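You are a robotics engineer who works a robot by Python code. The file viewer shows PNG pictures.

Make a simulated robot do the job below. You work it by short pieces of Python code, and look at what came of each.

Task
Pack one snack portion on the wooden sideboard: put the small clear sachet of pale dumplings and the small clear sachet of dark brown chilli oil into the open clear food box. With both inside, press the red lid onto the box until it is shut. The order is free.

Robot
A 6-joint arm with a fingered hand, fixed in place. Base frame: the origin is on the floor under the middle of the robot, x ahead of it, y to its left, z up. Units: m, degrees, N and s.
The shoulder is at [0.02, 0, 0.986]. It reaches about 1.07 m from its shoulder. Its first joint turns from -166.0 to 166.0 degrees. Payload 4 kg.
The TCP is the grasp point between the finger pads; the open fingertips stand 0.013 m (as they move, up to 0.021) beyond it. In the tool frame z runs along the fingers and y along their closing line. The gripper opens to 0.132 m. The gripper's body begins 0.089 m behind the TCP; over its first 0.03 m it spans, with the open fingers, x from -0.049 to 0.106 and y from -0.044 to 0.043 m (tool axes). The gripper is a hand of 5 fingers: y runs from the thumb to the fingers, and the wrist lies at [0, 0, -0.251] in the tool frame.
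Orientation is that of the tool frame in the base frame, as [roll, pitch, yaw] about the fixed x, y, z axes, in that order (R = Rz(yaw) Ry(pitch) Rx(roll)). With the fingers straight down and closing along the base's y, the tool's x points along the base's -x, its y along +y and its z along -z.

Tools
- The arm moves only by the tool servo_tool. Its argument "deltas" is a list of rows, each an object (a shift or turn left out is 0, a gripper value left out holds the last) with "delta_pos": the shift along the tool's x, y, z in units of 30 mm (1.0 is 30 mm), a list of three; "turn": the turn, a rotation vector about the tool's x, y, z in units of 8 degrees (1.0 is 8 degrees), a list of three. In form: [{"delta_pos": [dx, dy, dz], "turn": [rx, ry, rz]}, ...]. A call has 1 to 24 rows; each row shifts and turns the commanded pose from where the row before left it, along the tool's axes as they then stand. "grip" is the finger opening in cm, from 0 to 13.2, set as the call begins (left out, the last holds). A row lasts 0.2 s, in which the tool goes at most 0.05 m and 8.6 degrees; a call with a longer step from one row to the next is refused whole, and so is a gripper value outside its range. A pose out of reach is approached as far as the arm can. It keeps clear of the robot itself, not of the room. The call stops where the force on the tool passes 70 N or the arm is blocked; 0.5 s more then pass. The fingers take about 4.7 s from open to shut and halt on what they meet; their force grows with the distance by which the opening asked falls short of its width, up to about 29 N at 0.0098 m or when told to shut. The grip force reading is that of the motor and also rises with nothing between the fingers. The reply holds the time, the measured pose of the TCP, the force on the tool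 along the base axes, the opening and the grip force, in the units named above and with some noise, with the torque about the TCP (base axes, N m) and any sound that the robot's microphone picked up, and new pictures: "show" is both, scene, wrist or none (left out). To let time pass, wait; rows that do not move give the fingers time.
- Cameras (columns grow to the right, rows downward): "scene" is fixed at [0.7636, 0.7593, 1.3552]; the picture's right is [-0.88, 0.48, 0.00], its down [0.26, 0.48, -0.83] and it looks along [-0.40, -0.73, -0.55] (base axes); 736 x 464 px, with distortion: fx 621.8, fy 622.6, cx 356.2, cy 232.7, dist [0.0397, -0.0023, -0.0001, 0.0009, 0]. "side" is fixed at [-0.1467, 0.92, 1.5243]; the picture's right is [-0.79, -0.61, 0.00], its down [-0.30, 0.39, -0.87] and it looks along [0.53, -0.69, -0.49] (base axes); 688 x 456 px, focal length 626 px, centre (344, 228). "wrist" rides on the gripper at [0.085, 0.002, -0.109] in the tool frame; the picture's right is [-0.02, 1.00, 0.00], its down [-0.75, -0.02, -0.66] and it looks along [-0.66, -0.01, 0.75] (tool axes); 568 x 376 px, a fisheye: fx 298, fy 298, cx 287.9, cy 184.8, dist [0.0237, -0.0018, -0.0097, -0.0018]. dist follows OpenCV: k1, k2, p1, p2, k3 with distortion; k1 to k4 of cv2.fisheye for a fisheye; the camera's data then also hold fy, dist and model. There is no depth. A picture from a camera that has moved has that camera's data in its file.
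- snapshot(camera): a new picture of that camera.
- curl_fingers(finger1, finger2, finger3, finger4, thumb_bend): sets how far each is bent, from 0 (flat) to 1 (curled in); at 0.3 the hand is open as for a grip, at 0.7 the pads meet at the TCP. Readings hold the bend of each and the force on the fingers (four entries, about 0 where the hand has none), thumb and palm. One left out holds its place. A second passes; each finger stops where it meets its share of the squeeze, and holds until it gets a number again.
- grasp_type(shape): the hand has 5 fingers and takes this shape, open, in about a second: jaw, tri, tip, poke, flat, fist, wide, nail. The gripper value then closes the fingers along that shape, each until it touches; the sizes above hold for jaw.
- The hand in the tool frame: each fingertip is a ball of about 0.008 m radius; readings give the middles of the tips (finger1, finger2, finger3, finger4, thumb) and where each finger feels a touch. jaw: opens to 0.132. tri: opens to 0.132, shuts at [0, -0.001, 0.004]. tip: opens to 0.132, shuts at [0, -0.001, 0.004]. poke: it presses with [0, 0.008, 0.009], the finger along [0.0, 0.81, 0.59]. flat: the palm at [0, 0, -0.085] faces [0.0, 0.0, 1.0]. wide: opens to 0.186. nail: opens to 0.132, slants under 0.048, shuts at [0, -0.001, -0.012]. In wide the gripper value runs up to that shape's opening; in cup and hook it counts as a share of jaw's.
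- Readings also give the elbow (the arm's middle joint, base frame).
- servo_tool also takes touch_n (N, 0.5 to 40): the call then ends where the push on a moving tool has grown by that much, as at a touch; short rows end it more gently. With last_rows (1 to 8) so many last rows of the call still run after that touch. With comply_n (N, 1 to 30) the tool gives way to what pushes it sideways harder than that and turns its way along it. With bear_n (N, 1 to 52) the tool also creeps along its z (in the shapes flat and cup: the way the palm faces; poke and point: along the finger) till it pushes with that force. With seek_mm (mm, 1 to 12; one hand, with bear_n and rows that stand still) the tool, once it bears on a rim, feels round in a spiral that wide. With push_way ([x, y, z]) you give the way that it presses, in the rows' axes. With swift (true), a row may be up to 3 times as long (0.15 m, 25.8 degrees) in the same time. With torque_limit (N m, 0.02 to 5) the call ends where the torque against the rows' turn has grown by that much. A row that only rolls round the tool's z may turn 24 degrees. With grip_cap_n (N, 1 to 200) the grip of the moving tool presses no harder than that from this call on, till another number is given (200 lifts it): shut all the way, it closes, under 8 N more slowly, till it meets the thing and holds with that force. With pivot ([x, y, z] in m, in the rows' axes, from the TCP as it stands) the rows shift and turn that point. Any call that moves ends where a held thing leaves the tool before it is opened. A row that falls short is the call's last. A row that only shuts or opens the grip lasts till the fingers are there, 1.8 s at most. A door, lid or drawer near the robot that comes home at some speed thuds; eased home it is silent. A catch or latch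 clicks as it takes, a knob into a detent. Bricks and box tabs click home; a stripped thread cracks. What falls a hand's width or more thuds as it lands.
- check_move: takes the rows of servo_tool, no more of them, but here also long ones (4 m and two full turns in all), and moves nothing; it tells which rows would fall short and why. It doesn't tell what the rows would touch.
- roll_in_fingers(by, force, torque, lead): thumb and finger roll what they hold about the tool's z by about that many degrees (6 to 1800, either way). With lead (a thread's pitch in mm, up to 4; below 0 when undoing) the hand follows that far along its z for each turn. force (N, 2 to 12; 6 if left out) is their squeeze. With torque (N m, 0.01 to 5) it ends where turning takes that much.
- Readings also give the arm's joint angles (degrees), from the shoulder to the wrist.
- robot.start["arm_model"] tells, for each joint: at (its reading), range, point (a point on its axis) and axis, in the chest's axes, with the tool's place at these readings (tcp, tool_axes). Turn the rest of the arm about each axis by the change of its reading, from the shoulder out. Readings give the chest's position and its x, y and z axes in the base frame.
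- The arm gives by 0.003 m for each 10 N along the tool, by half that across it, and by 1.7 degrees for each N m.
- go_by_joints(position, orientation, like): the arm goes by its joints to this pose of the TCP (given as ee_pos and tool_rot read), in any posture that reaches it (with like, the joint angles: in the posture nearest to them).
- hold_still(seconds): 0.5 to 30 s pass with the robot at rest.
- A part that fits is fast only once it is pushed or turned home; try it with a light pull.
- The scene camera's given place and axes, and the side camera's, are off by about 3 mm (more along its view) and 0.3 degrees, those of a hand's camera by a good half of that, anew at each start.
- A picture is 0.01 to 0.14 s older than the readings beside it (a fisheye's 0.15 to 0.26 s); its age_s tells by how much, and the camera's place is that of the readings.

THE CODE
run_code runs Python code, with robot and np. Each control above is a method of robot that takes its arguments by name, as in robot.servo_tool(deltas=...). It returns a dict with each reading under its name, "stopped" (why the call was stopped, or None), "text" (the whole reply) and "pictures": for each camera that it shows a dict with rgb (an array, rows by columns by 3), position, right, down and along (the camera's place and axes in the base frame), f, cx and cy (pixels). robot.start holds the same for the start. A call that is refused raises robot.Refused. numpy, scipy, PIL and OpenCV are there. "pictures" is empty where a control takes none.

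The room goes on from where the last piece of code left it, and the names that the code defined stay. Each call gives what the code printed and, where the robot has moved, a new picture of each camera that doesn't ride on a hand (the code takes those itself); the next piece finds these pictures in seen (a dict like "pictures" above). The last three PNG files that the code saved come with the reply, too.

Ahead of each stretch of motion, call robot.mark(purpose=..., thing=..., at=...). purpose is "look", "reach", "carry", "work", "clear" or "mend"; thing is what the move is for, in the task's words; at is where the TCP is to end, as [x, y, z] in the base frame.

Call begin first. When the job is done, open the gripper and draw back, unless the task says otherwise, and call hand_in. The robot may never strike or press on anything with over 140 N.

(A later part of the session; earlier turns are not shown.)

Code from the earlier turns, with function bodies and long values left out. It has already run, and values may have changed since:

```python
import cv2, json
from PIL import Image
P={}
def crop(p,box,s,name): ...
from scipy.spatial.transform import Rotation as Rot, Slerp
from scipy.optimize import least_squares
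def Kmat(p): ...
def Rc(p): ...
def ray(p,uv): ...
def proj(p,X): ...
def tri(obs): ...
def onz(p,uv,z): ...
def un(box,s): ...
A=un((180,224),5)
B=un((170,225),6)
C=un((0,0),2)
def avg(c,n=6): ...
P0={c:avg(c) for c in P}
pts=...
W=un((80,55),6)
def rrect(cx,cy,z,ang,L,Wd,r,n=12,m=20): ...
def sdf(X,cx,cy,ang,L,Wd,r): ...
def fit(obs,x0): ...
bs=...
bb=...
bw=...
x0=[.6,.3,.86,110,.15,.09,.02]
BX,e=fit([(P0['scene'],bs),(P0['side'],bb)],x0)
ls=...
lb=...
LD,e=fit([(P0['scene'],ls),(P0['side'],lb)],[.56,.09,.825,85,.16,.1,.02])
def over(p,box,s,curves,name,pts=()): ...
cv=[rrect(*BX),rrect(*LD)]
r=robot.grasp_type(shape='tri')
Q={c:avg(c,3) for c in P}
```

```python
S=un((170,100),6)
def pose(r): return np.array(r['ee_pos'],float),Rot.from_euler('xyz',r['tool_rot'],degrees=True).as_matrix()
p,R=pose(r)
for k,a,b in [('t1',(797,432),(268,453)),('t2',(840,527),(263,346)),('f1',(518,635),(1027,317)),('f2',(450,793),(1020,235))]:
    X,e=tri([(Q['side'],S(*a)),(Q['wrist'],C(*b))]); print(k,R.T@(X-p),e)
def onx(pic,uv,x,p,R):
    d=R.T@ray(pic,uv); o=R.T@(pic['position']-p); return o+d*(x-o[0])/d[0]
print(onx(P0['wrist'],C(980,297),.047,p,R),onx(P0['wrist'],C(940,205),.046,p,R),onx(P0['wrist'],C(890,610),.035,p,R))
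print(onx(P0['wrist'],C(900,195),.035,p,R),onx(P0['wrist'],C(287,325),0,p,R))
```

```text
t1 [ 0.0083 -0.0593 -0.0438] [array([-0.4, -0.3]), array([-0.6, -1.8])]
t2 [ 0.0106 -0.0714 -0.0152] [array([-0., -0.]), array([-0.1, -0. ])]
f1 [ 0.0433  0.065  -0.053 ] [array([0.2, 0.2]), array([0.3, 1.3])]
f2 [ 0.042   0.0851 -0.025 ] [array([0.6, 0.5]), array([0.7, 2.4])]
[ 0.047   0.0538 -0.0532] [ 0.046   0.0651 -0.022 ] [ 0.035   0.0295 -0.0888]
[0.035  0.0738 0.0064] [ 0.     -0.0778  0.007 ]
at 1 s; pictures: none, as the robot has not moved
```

```python
def Rdown(a,tilt=0):
    # tool y at heading a (deg), z down; tilt>0 raises the fingers' side
    y=np.array([np.cos(np.radians(a)),np.sin(np.radians(a)),0]); z=np.array([0,0,-1.]); x=np.cross(y,z)
    return np.c_[x,y,z]@Rot.from_euler('x',-tilt,degrees=True).as_matrix()
last=r
def rows_from(p0,R0,ps,Rs):
    rows=[]
    for p1,R1 in zip(ps,Rs):
        rows.append({'delta_pos':(R0.T@(p1-p0)/.03).tolist(),'turn':(Rot.from_matrix(R0.T@R1).as_rotvec(degrees=True)/8).tolist()})
        p0,R0=p1,R1
    return rows
def plan(p1,R1=None,ctrl=(),v=.035,w=7.5,turn=(0,1),start=None,nmin=2,ease=True):
    from math import comb
    p0,R0=start if start else pose(last)
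    if R1 is None: R1=R0
    cp=np.array([p0,*ctrl,p1],float); n=len(cp)-1
    t=np.linspace(0,1,400); cur=sum(comb(n,i)*(t**i*(1-t)**(n-i))[:,None]*cp[i] for i in range(n+1))
    s=np.r_[0,np.cumsum(np.linalg.norm(np.diff(cur,axis=0),axis=1)+1e-12)]; s/=s[-1]
    sl=Slerp([0,1],Rot.from_matrix([R0,R1]))
    for N in range(nmin,49):
        vel=np.minimum(1,np.minimum(np.arange(N)+1,N-np.arange(N))/3.) if ease else np.ones(N)
        u=np.cumsum(vel)/vel.sum()
        ps=np.c_[[np.interp(u,s,cur[:,k]) for k in range(3)]].T
        Rs=sl(np.clip((u-turn[0])/(turn[1]-turn[0]),0,1)).as_matrix()
        rows=rows_from(p0,R0,ps,Rs)
        if max(np.linalg.norm(q['delta_pos']) for q in rows)*.03<=v and max(np.linalg.norm(q['turn']) for q in rows)*8<=w: break
    return rows
def run(rows,quiet=False,**kw):
    global last
    for i in range(0,len(rows),24):
        last=robot.servo_tool(deltas=rows[i:i+24],**kw)
        if last['stopped']: break
    if not quiet: print('\n'.join(l for l in last['text'].split('\n') if not l.startswith(('chest','elbow'))))
    return last
Z={'delta_pos':[0,0,0],'turn':[0,0,0]}
dc=np.array([0.4865,0.263])
rows=plan([*dc,.86],Rdown(105.5),ctrl=[[*dc,.97]])
print(len(rows),robot.check_move(deltas=rows)['text'])
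r=run(rows,grip=10.0)
w1=avg('wrist',3); crop(w1,(0,0,568,376),2,'c.png')
```

```text
12 every row is in reach
fingertips at the last pose, as now bent (base frame): [[0.426, 0.35, 0.871], [0.455, 0.331, 0.856], [0.478, 0.338, 0.856], [0.494, 0.369, 0.871], [0.507, 0.19, 0.857]]
clock: 3.8
ee_pos: [0.4865, 0.2628, 0.8604]
tool_rot: [-179.9, 0.1, -164.5]
force: [0.0, 0.0, 0.9]
torque: [0.02, -0.02, 0.03]
opening: 0.1001
grip_force: 0.1
shape: tri
bend: [0.05, 0.4, 0.4, 0.05, 0.4]
finger forces: [0.0, 0.1, 0.1, 0.0, 0.1, 0.0]
fingertips: [[0.0345, 0.0977, -0.0073], [0.012, 0.0573, 0.0058], [-0.0124, 0.0574, 0.0049], [-0.0359, 0.0978, -0.0083], [0.0002, -0.0603, 0.0025]]
joint angles: [-29.5, 31.2, 0.0, 107.7, 0.2, 41.1, -76.3]
joints allow a turn about the tool's z of: [240.0, -90.0]
at 4 s; pictures: scene, side, c.png
```

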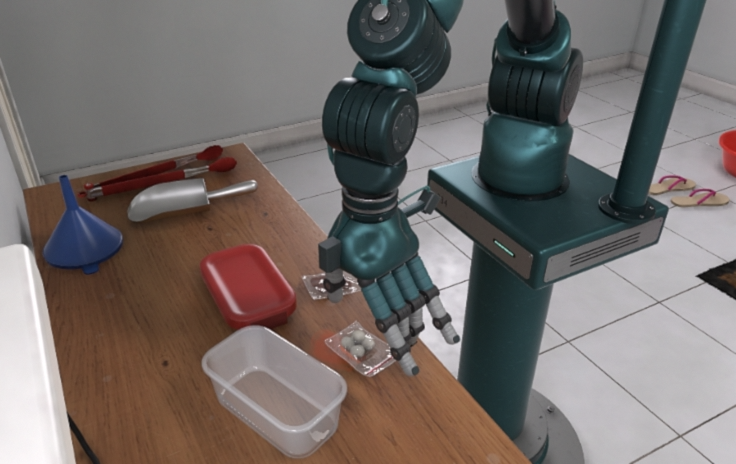

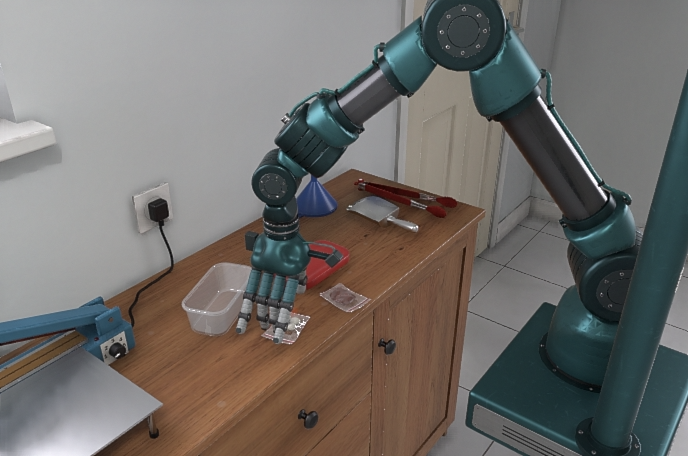

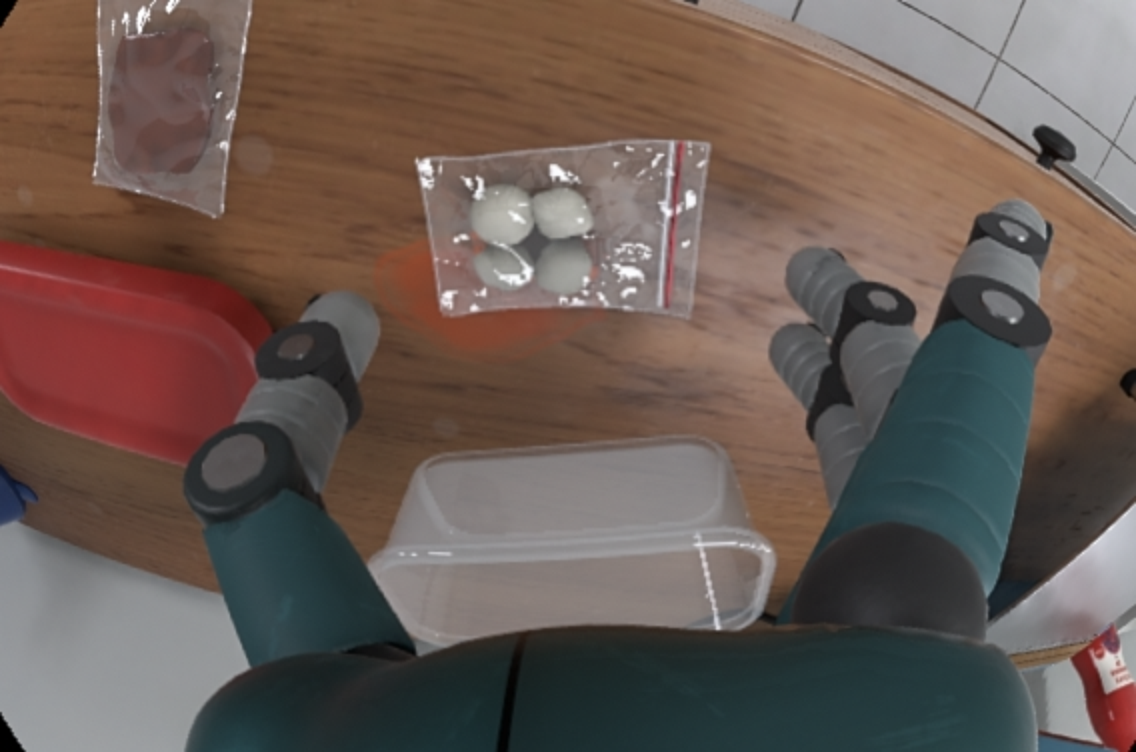

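```python
cl={'d_c1':(442,317),'d_c2':(416,158),'d_c3':(711,143),'d_c4':(692,318),'d1':(503,265),'d2':(502,214),'d3':(562,213),'d4':(564,267),'o1':(94,182),'o2':(222,218)}
for k,uv in cl.items():
    a,b,c=pts[k]
    print(k,tri([(P0['scene'],A(*a)),(P0['side'],B(*b)),(w1,C(*uv))]),tri([(P0['wrist'],C(*c)),(w1,C(*uv))])[0],onz(w1,C(*uv),.811))
print('spot',tri([(P0['scene'],A(750,402)),(P0['side'],B(925,470)),(w1,C(254,155))]),tri([(P0['wrist'],W(433,263)),(w1,C(254,155))]))
print('spot2',tri([(P0['side'],B(517,465)),(w1,C(446,428))]),tri([(P0['wrist'],W(748,565)),(w1,C(446,428))]))
crop(w1,(190,50,380,180),6,'c.png')
```

```text
d_c1 (array([0.5246, 0.2298, 0.8104]), [array([-1.6,  0.4]), array([ 0.8, -1.3]), array([ 4.6, -2.7])]) [0.5286 0.2272 0.8079] [0.5271 0.2271 0.811 ]
d_c2 (array([0.4712, 0.2144, 0.8097]), [array([-1.5, -0.1]), array([ 0.3, -0.6]), array([ 4.1, -2.5])]) [0.4741 0.2116 0.8058] [0.4727 0.2124 0.811 ]
d_c3 (array([0.446 , 0.2942, 0.8098]), [array([-2.3,  0.8]), array([ 0.7, -0.6]), array([ 5.1, -2.4])]) [0.4487 0.2925 0.808 ] [0.4479 0.2915 0.811 ]
d_c4 (array([0.5056, 0.3097, 0.8095]), [array([-1.3,  0.9]), array([ 0.5, -0.9]), array([ 2.8, -1.8])]) [0.5074 0.3083 0.8097] [0.5065 0.3078 0.811 ]
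d1 (array([0.5011, 0.2459, 0.8098]), [array([-1.7,  0.2]), array([ 0.7, -0.7]), array([ 4.3, -1.9])]) [0.5054 0.2434 0.807 ] [0.5023 0.2435 0.811 ]
d2 (array([0.4838, 0.2421, 0.8108]), [array([-1.6,  0. ]), array([ 0.7, -0.4]), array([ 4.1, -1.2])]) [0.4875 0.2398 0.8075] [0.485  0.2399 0.811 ]
d3 (array([0.4792, 0.2593, 0.8098]), [array([-1.7,  0.5]), array([ 0.7, -0.8]), array([ 4.3, -1.9])]) [0.4823 0.2573 0.8075] [0.4805 0.257  0.811 ]
d4 (array([0.4974, 0.2645, 0.8099]), [array([-1.9, -0. ]), array([ 0.7, -0.4]), array([ 4.2, -1.4])]) [0.4989 0.2621 0.8105] [0.4984 0.262  0.811 ]
o1 (array([0.4942, 0.0957, 0.8115]), [array([-0.3,  0.1]), array([-0.4, -0.9]), array([ 1.1, -3. ])]) [0.5022 0.0846 0.8015] [0.497  0.0936 0.811 ]
o2 (array([0.5019, 0.1502, 0.8108]), [array([-0.7, -0.4]), array([-0.2, -0.5]), array([ 2.1, -2.6])]) [0.5013 0.151  0.8153] [0.504  0.1485 0.811 ]
spot (array([0.4825, 0.1598, 0.8026]), [array([-1.1, -0.6]), array([ 0.3, -0.4]), array([ 3.6, -1.7])]) (array([0.4823, 0.1591, 0.8055]), [array([-0.3,  0.2]), array([ 0.8, -0.3])])
spot2 (array([0.5949, 0.2336, 0.7975]), [array([-0.2, -0.4]), array([ 0.2, -0.9])]) (array([0.5882, 0.2338, 0.8048]), [array([ 0.1, -0.1]), array([-0.2,  0.2])])
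at 4 s; pictures: c.png
```

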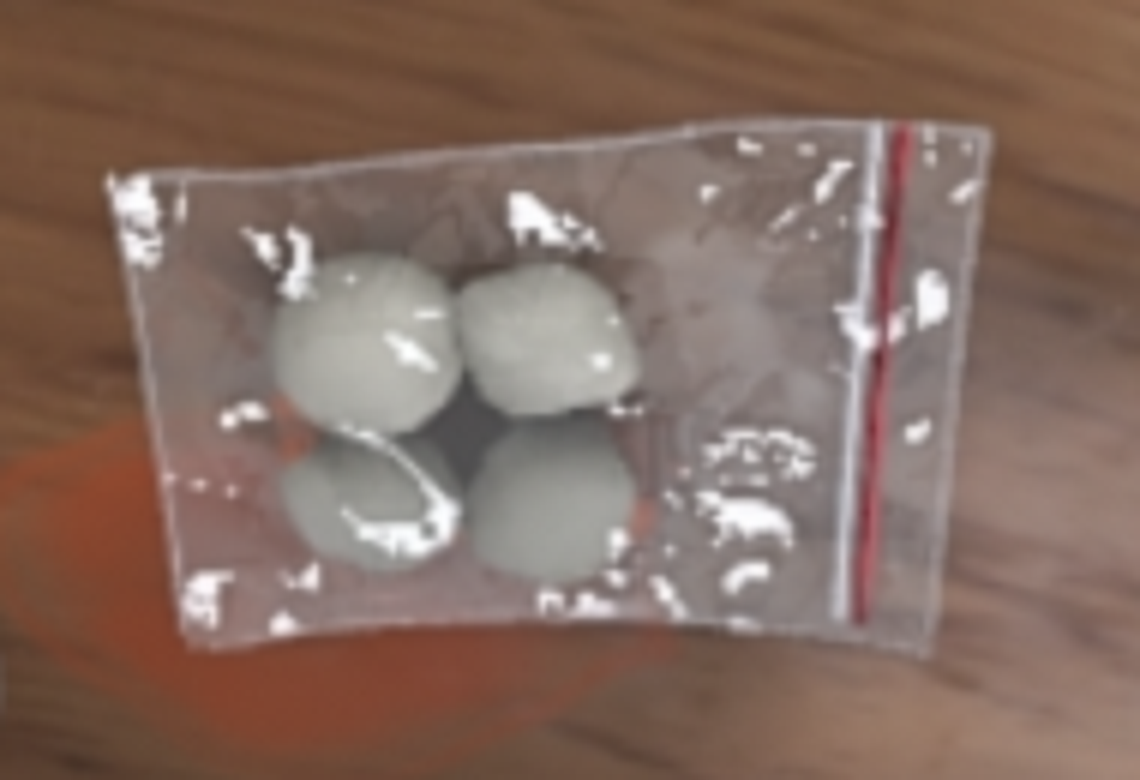

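```python
dc=np.array([0.4882,0.2608])
robot.mark(purpose='reach',thing='sachet of pale dumplings',at=[*dc,0.816])
r=run(plan([*dc,.811],Rdown(105.5),ctrl=[[*dc,.845]],v=.005),touch_n=2.5)
w2=avg('wrist',2); crop(w2,(0,0,568,376),2,'c.png')
crop(avg('scene',2),(290,280,450,420),6,'a.png')
```

```text
clock: 6.8
ee_pos: [0.4878, 0.262, 0.8138]
tool_rot: [-179.9, 0.1, -164.5]
force: [0.1, -0.3, -0.3]
torque: [0.02, 0.0, -0.01]
opening: 0.1001
grip_force: 0.1
shape: tri
bend: [0.01, 0.4, 0.4, 0.01, 0.4]
finger forces: [0.1, 0.2, 0.1, 0.1, 0.0, 0.0]
fingertips: [[0.0347, 0.1025, -0.0118], [0.0127, 0.0575, 0.006], [-0.0131, 0.0581, 0.0066], [-0.0345, 0.1032, -0.0122], [0.0002, -0.0603, 0.0025]]
joint angles: [-29.2, 35.3, 0.0, 109.2, 0.1, 35.4, -76.5]
joints allow a turn about the tool's z of: [240.0, -90.0]
stopped in row 12: the force on the tool changed by as much as was asked; the commanded pose now lies on the row's line, as far along as the tool got
at 7 s; pictures: scene, side, c.png, a.png
```

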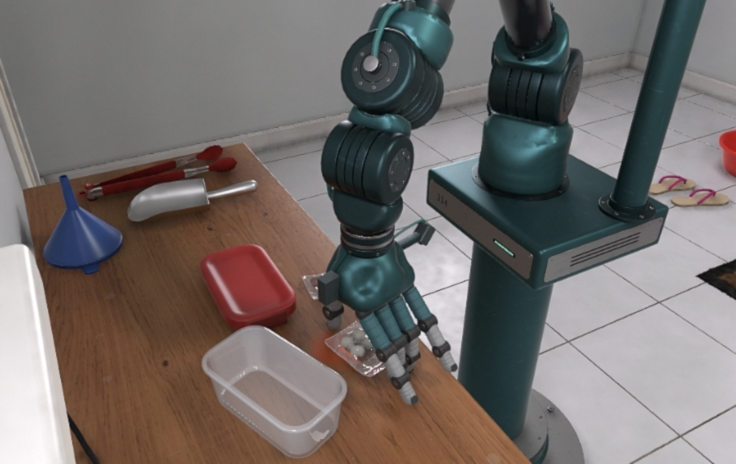

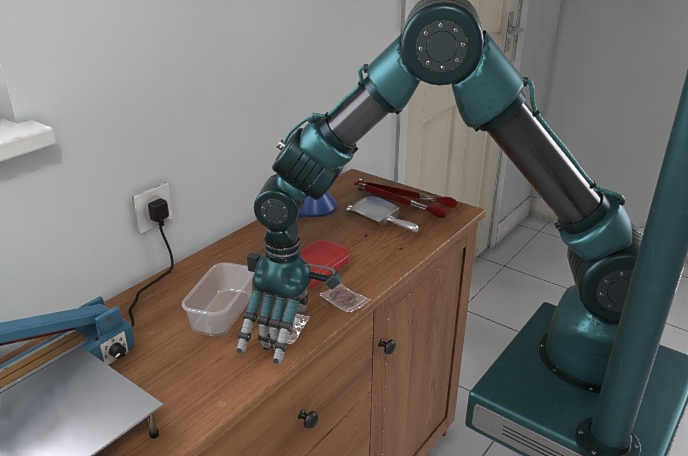

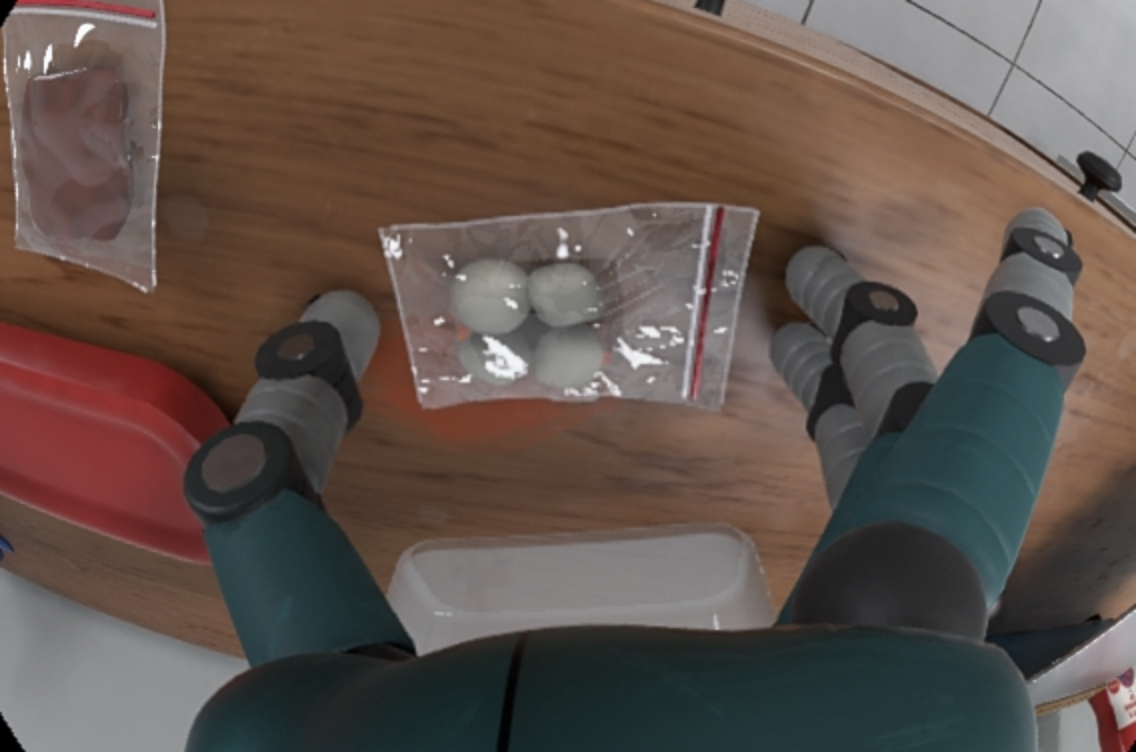

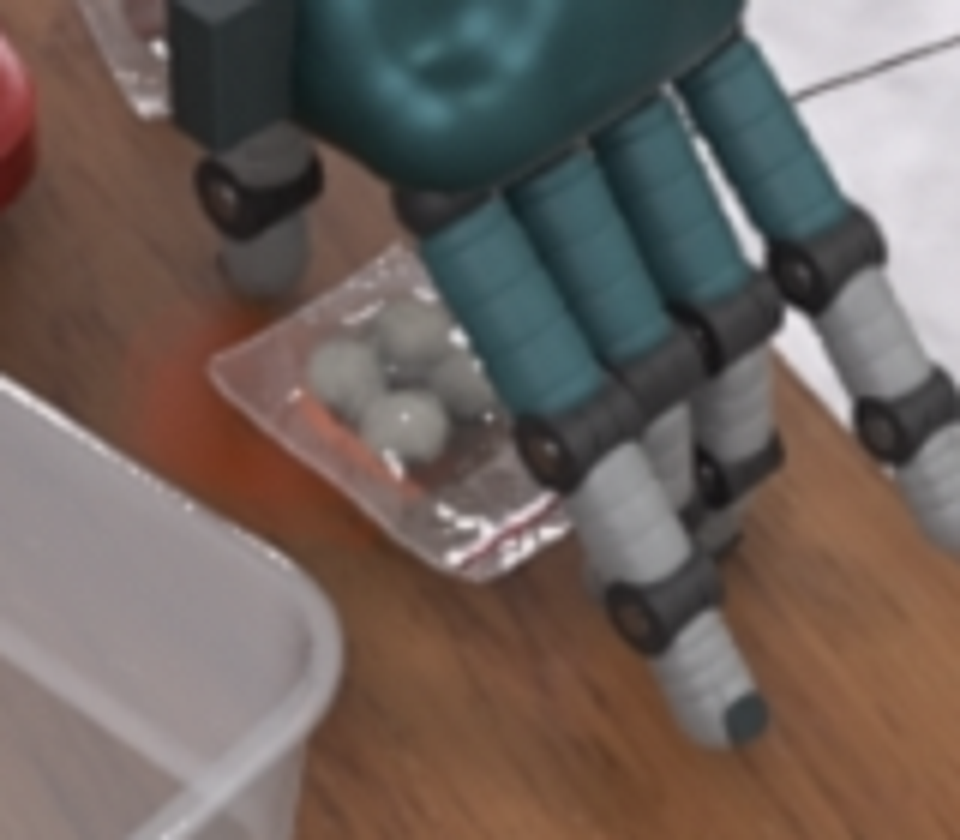

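```python
r=run([Z],grip=0,grip_cap_n=5)
w3=avg('wrist',2); crop(w3,(0,0,568,376),2,'c.png')
crop(avg('scene',2),(290,280,450,420),6,'a.png')
```

```text
clock: 12.3
ee_pos: [0.488, 0.2608, 0.8168]
tool_rot: [-180.0, -0.3, -164.6]
force: [-0.2, -1.3, 3.8]
mean force: [0.06, -0.05, 2.35]
torque: [-0.09, -0.03, 0.02]
opening: 0.0002
grip_force: 5.9
shape: tri
bend: [0.04, 0.72, 0.72, 0.04, 0.67]
finger forces: [0.1, 0.1, 0.1, 0.0, 3.4, 0.0]
fingertips: [[0.036, 0.0992, -0.0091], [0.0118, 0.0017, 0.0056], [-0.0115, 0.0015, 0.0062], [-0.0349, 0.0996, -0.0089], [0.0002, -0.0167, 0.0041]]
touch: [-, -, -, -, [-0.0021, -0.0187, 0.0144]]
joint angles: [-29.1, 35.3, 0.0, 109.0, -0.1, 36.0, -76.4]
joints allow a turn about the tool's z of: [240.0, -90.0]
at 13 s; pictures: scene, side, c.png, a.png
```

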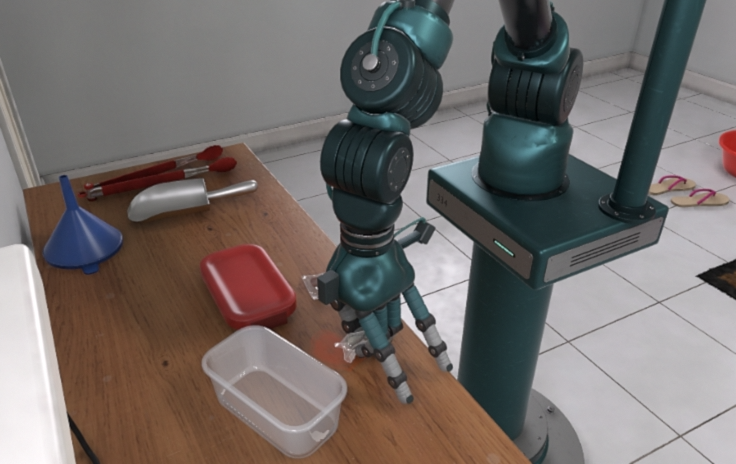

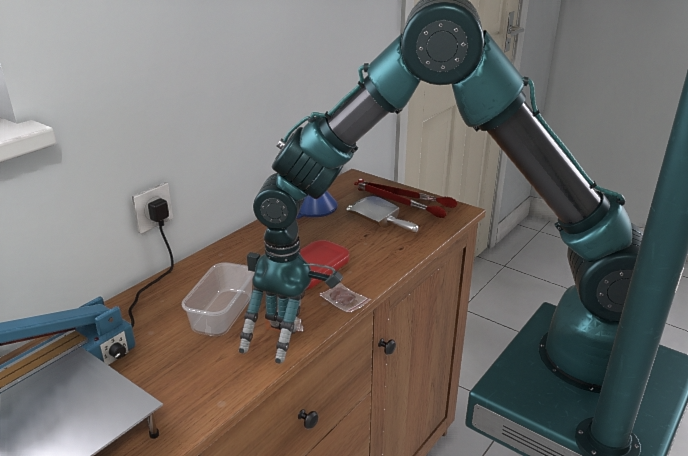

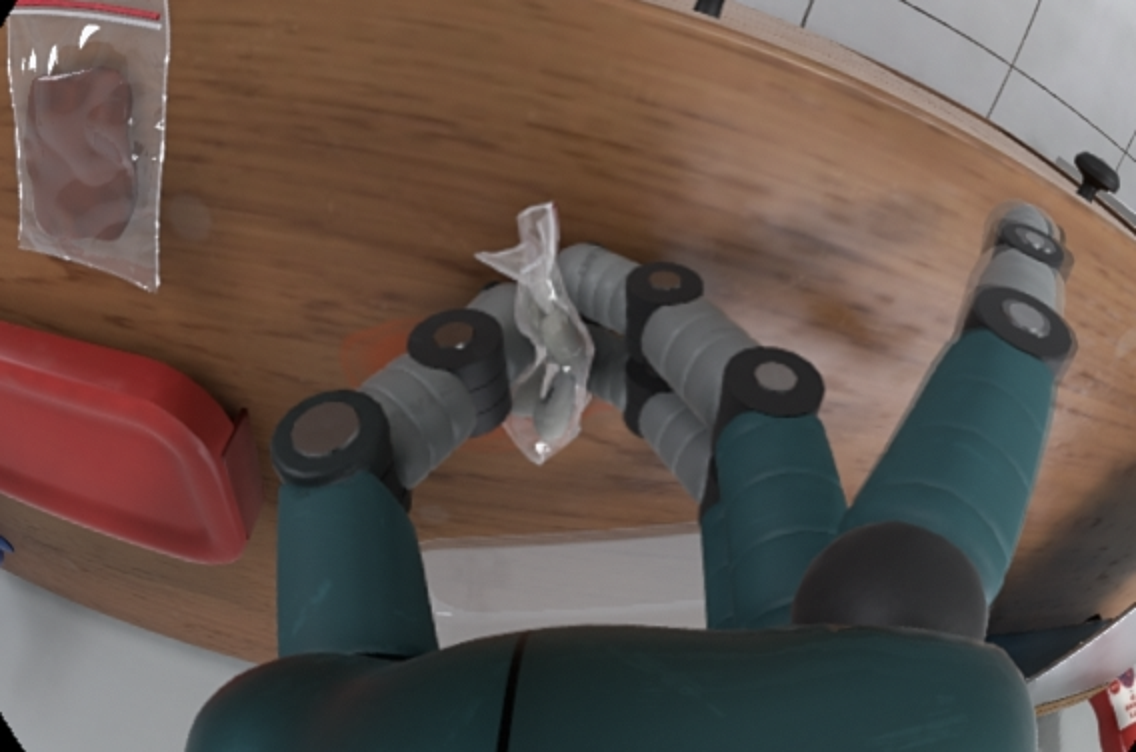

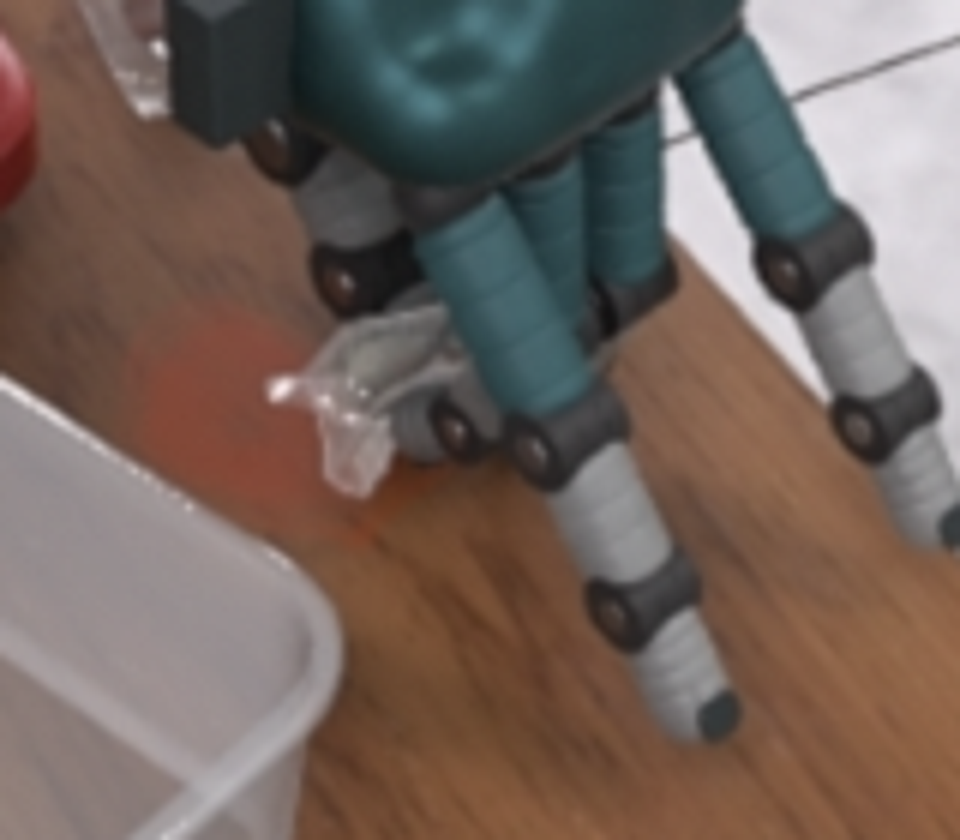

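```python
bc=np.array([0.6185,0.296]); ba=111.8; bu=np.array([np.cos(np.radians(ba)),np.sin(np.radians(ba))])
robot.mark(purpose='carry',thing='sachet of pale dumplings',at=[*bc,0.84])
p,R=pose(last)
r=run(plan([p[0]+.008,p[1]+.002,.90],Rdown(107),ctrl=[[p[0],p[1],.88]],v=.014,turn=(.4,1)))
w4=avg('wrist',1); crop(w4,(0,0,568,376),2,'c.png')
crop(avg('scene',2),(290,220,450,380),6,'a.png')
crop(avg('side',2),(210,230,340,350),7,'b.png')
```

```text
clock: 14.6
ee_pos: [0.4946, 0.265, 0.8987]
tool_rot: [179.9, 0.1, -163.0]
force: [0.1, -1.8, 0.5]
torque: [-0.02, 0.0, 0.01]
opening: 0.0002
grip_force: 4.7
shape: tri
bend: [0.16, 0.72, 0.72, 0.16, 0.67]
finger forces: [0.1, 0.0, 0.0, 0.0, 0.0, 0.0]
fingertips: [[0.0352, 0.0874, -0.0014], [0.0118, 0.0017, 0.0056], [-0.012, 0.0007, 0.0055], [-0.0349, 0.0877, -0.0004], [-0.0005, -0.0161, 0.0032]]
joint angles: [-28.9, 28.8, 0.0, 104.4, -0.1, 46.7, -78.0]
joints allow a turn about the tool's z of: [250.0, -90.0]
at 15 s; pictures: scene, side, c.png, a.png, b.png
```

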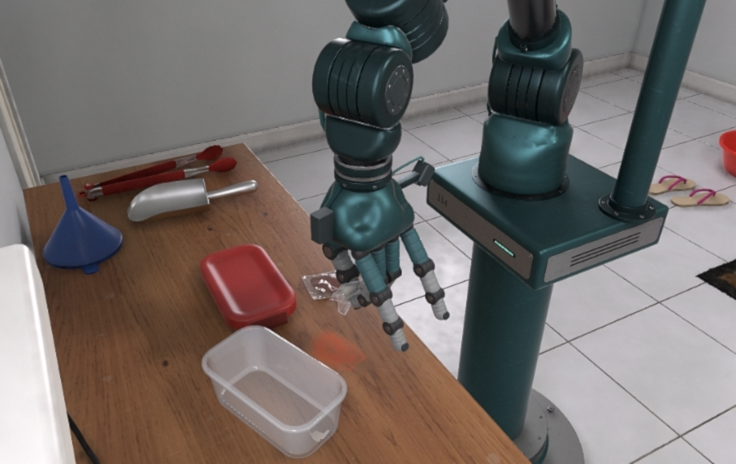

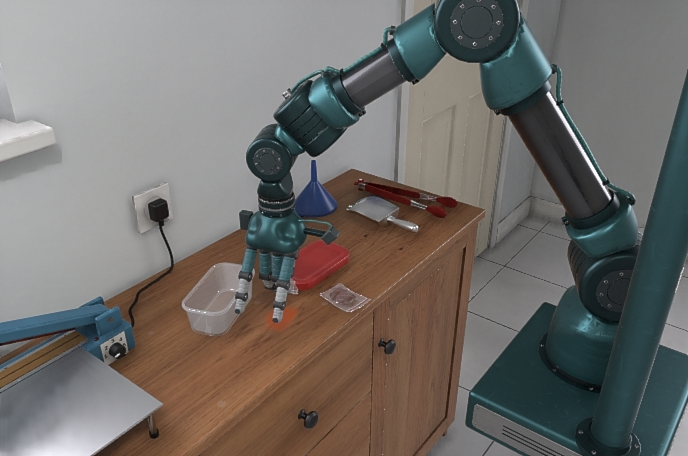

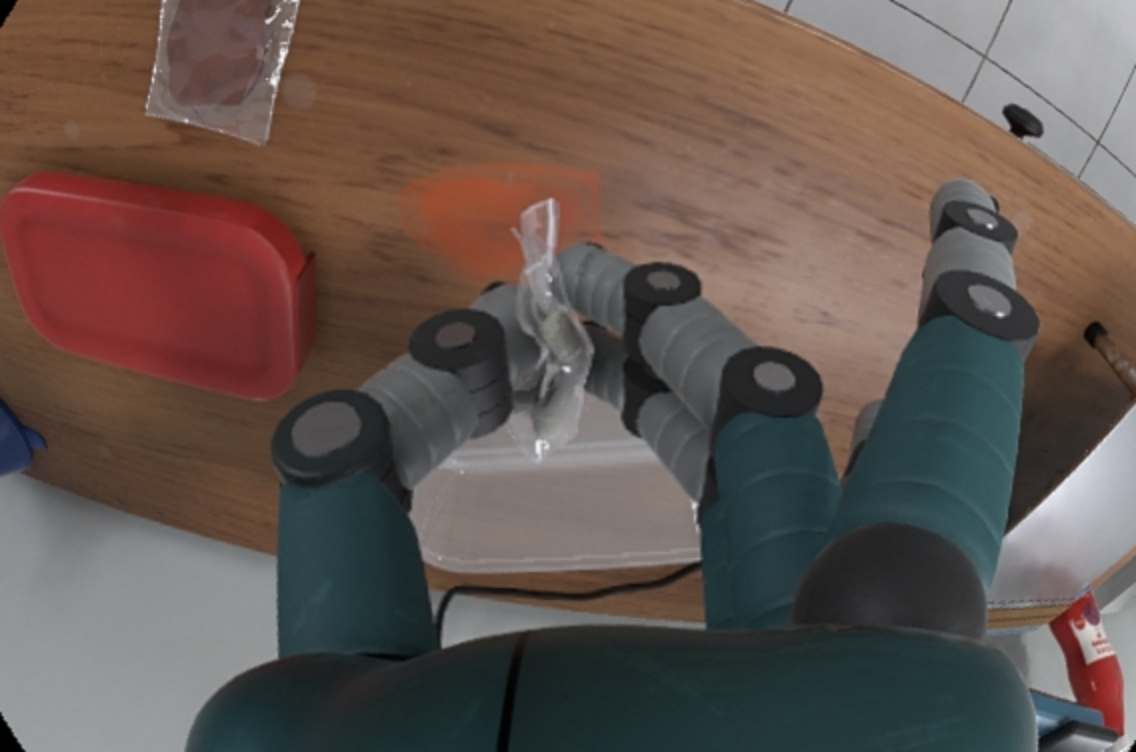

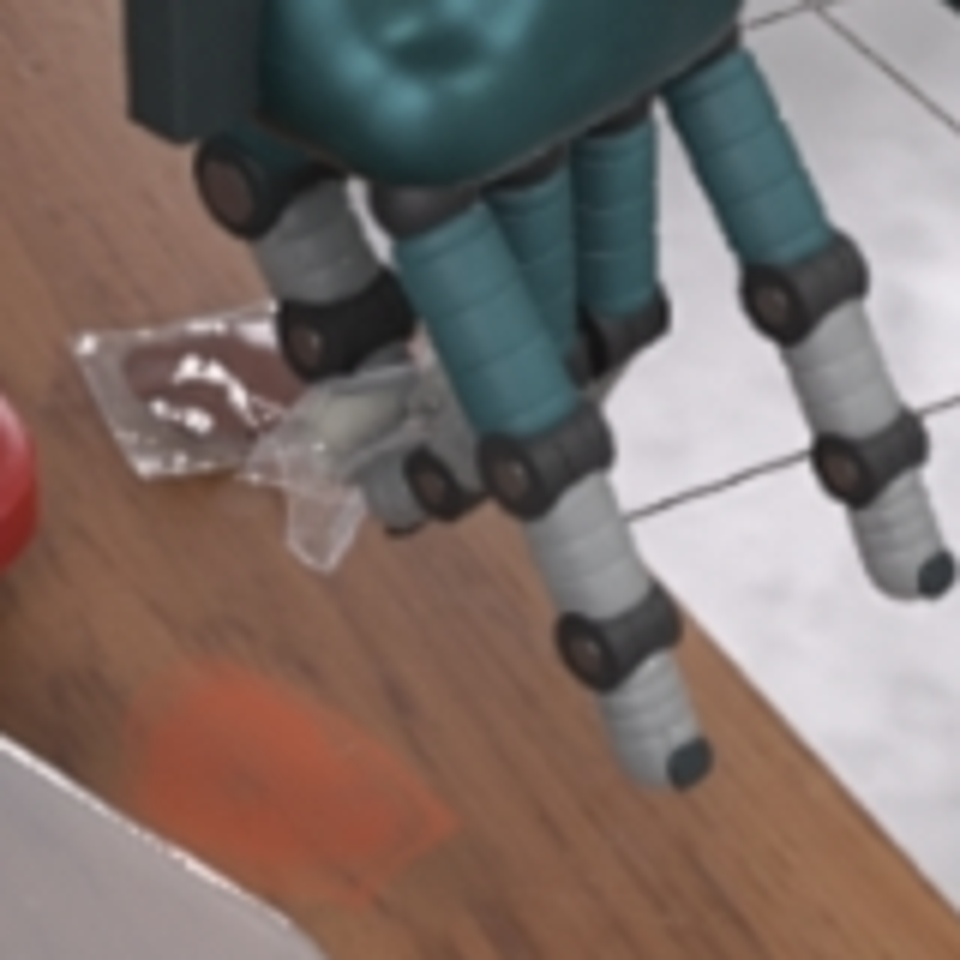

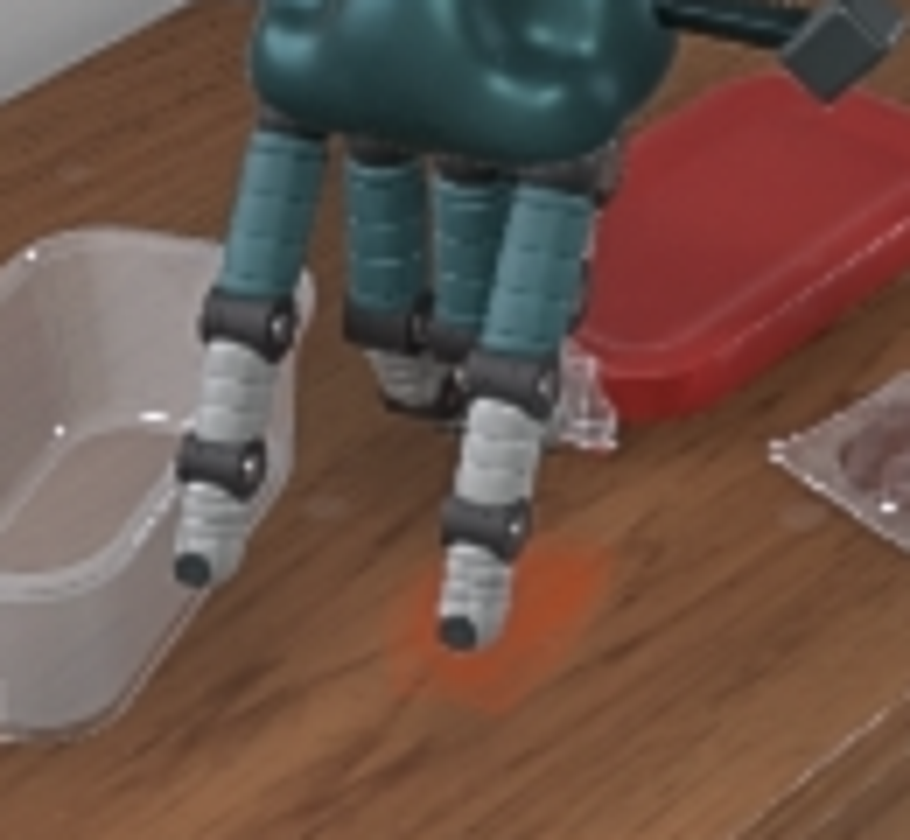

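```python
p,R=pose(last)
def ony(pic,uv,y,p,R):
    d=R.T@ray(pic,uv); o=R.T@(pic['position']-p); return o+d*(y-o[1])/d[1]
a_=un((290,220),6); b_=un((210,230),7)
print(ony(P0['scene'],a_(325,570),-.007,p,R),ony(P0['scene'],a_(245,475),-.007,p,R),ony(P0['side'],b_(615,445),-.007,p,R))
print('f2',onx(w4,C(775,377),.022,p,R),onx(w4,C(663,281),.021,p,R),'th',onx(w4,C(326,425),.011,p,R),onx(w4,C(455,336),.011,p,R))
p1,R1=np.array([0.4865,0.2628,0.8604]),Rdown(105.5)
print('f2 at 100',onx(w1,C(882,299),.021,p1,R1),'th',onx(w1,C(234,461),.011,p1,R1),onx(w1,C(295,346),.011,p1,R1))
off=np.array([.002,-.003,-.003,0,0,0,0])
over(w4,(0,40,400,320),3,[rrect(*(BX+off)),rrect(*(LD+off))],'c.png')
over(w1,(0,80,420,340),3,[rrect(*(BX+off)),rrect(*(LD+off))],'b.png')
```

```text
[-0.0157 -0.007   0.0257] [-0.0361 -0.007  -0.0101] [ 0.0294 -0.007   0.0172]
f2 [ 0.022   0.0307 -0.0382] [ 0.021   0.0156 -0.0077] th [ 0.011  -0.048  -0.0373] [ 0.011  -0.0272 -0.0116]
f2 at 100 [ 0.021   0.0638 -0.0147] th [ 0.011  -0.0612 -0.0483] [ 0.011  -0.0605 -0.0155]
at 15 s; pictures: c.png, b.png
```

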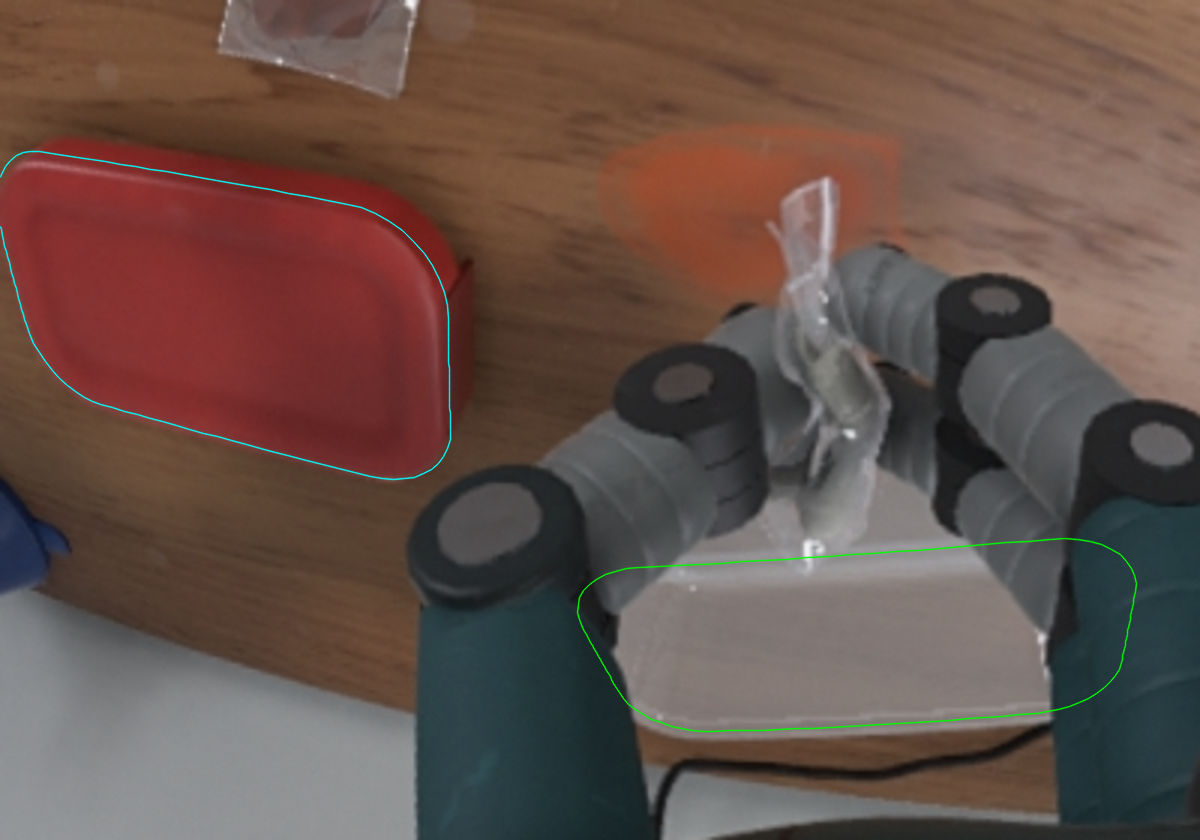

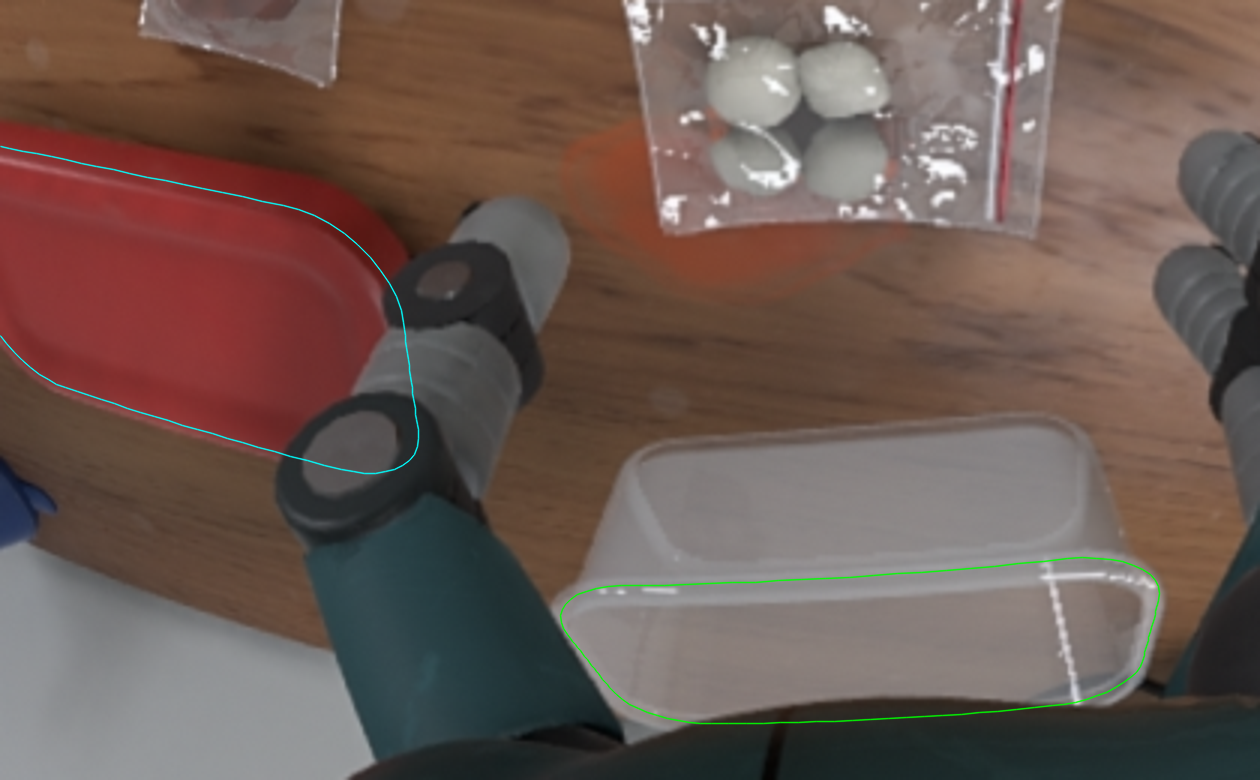

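```python
bc=np.array([0.620,0.2965]); bn=np.array([-bu[1],bu[0]])
t=bc+.020*bu+.002*bn
robot.mark(purpose='carry',thing='sachet of pale dumplings',at=[*t,0.834])
R1=Rdown(ba,8)
r=run(plan([*t,.868],R1,ctrl=[[.52,.275,.925],[*t,.935],[*t,.915]],v=.022,turn=(0,.8)),quiet=True); print(r['stopped'],r['ee_pos'],r['force'],r['bend'])
w5=avg('wrist',1); crop(w5,(0,0,568,376),2,'b.png')
if not r['stopped']:
    r=run(plan([*t,.834],R1,v=.005),touch_n=2)
w6=avg('wrist',1); crop(w6,(0,0,568,376),2,'c.png')
over(avg('scene',2),(180,290,380,464),5,[rrect(*BX)],'a.png')
```

```text
None [0.6125, 0.312, 0.8657] [0.2, 0.8, 0.7] [0.16, 0.72, 0.72, 0.16, 0.67]
clock: 19.4
ee_pos: [0.6122, 0.3137, 0.8355]
tool_rot: [172.0, 0.2, -158.2]
force: [0.3, 0.0, -0.5]
torque: [0.02, 0.0, -0.06]
opening: 0.0002
grip_force: 5.3
shape: tri
bend: [0.16, 0.72, 0.72, 0.16, 0.67]
finger forces: [0.0, 0.0, 0.1, 0.0, 0.0, 0.1]
fingertips: [[0.0352, 0.0874, -0.0014], [0.0118, 0.0017, 0.0056], [-0.0122, 0.0024, 0.0061], [-0.0349, 0.0877, -0.0004], [-0.0005, -0.0161, 0.0032]]
joint angles: [-23.4, 46.7, 0.0, 80.7, -13.0, 51.5, -78.1]
joints allow a turn about the tool's z of: [250.0, -90.0]
at 20 s; pictures: scene, side, b.png, c.png, a.png
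```

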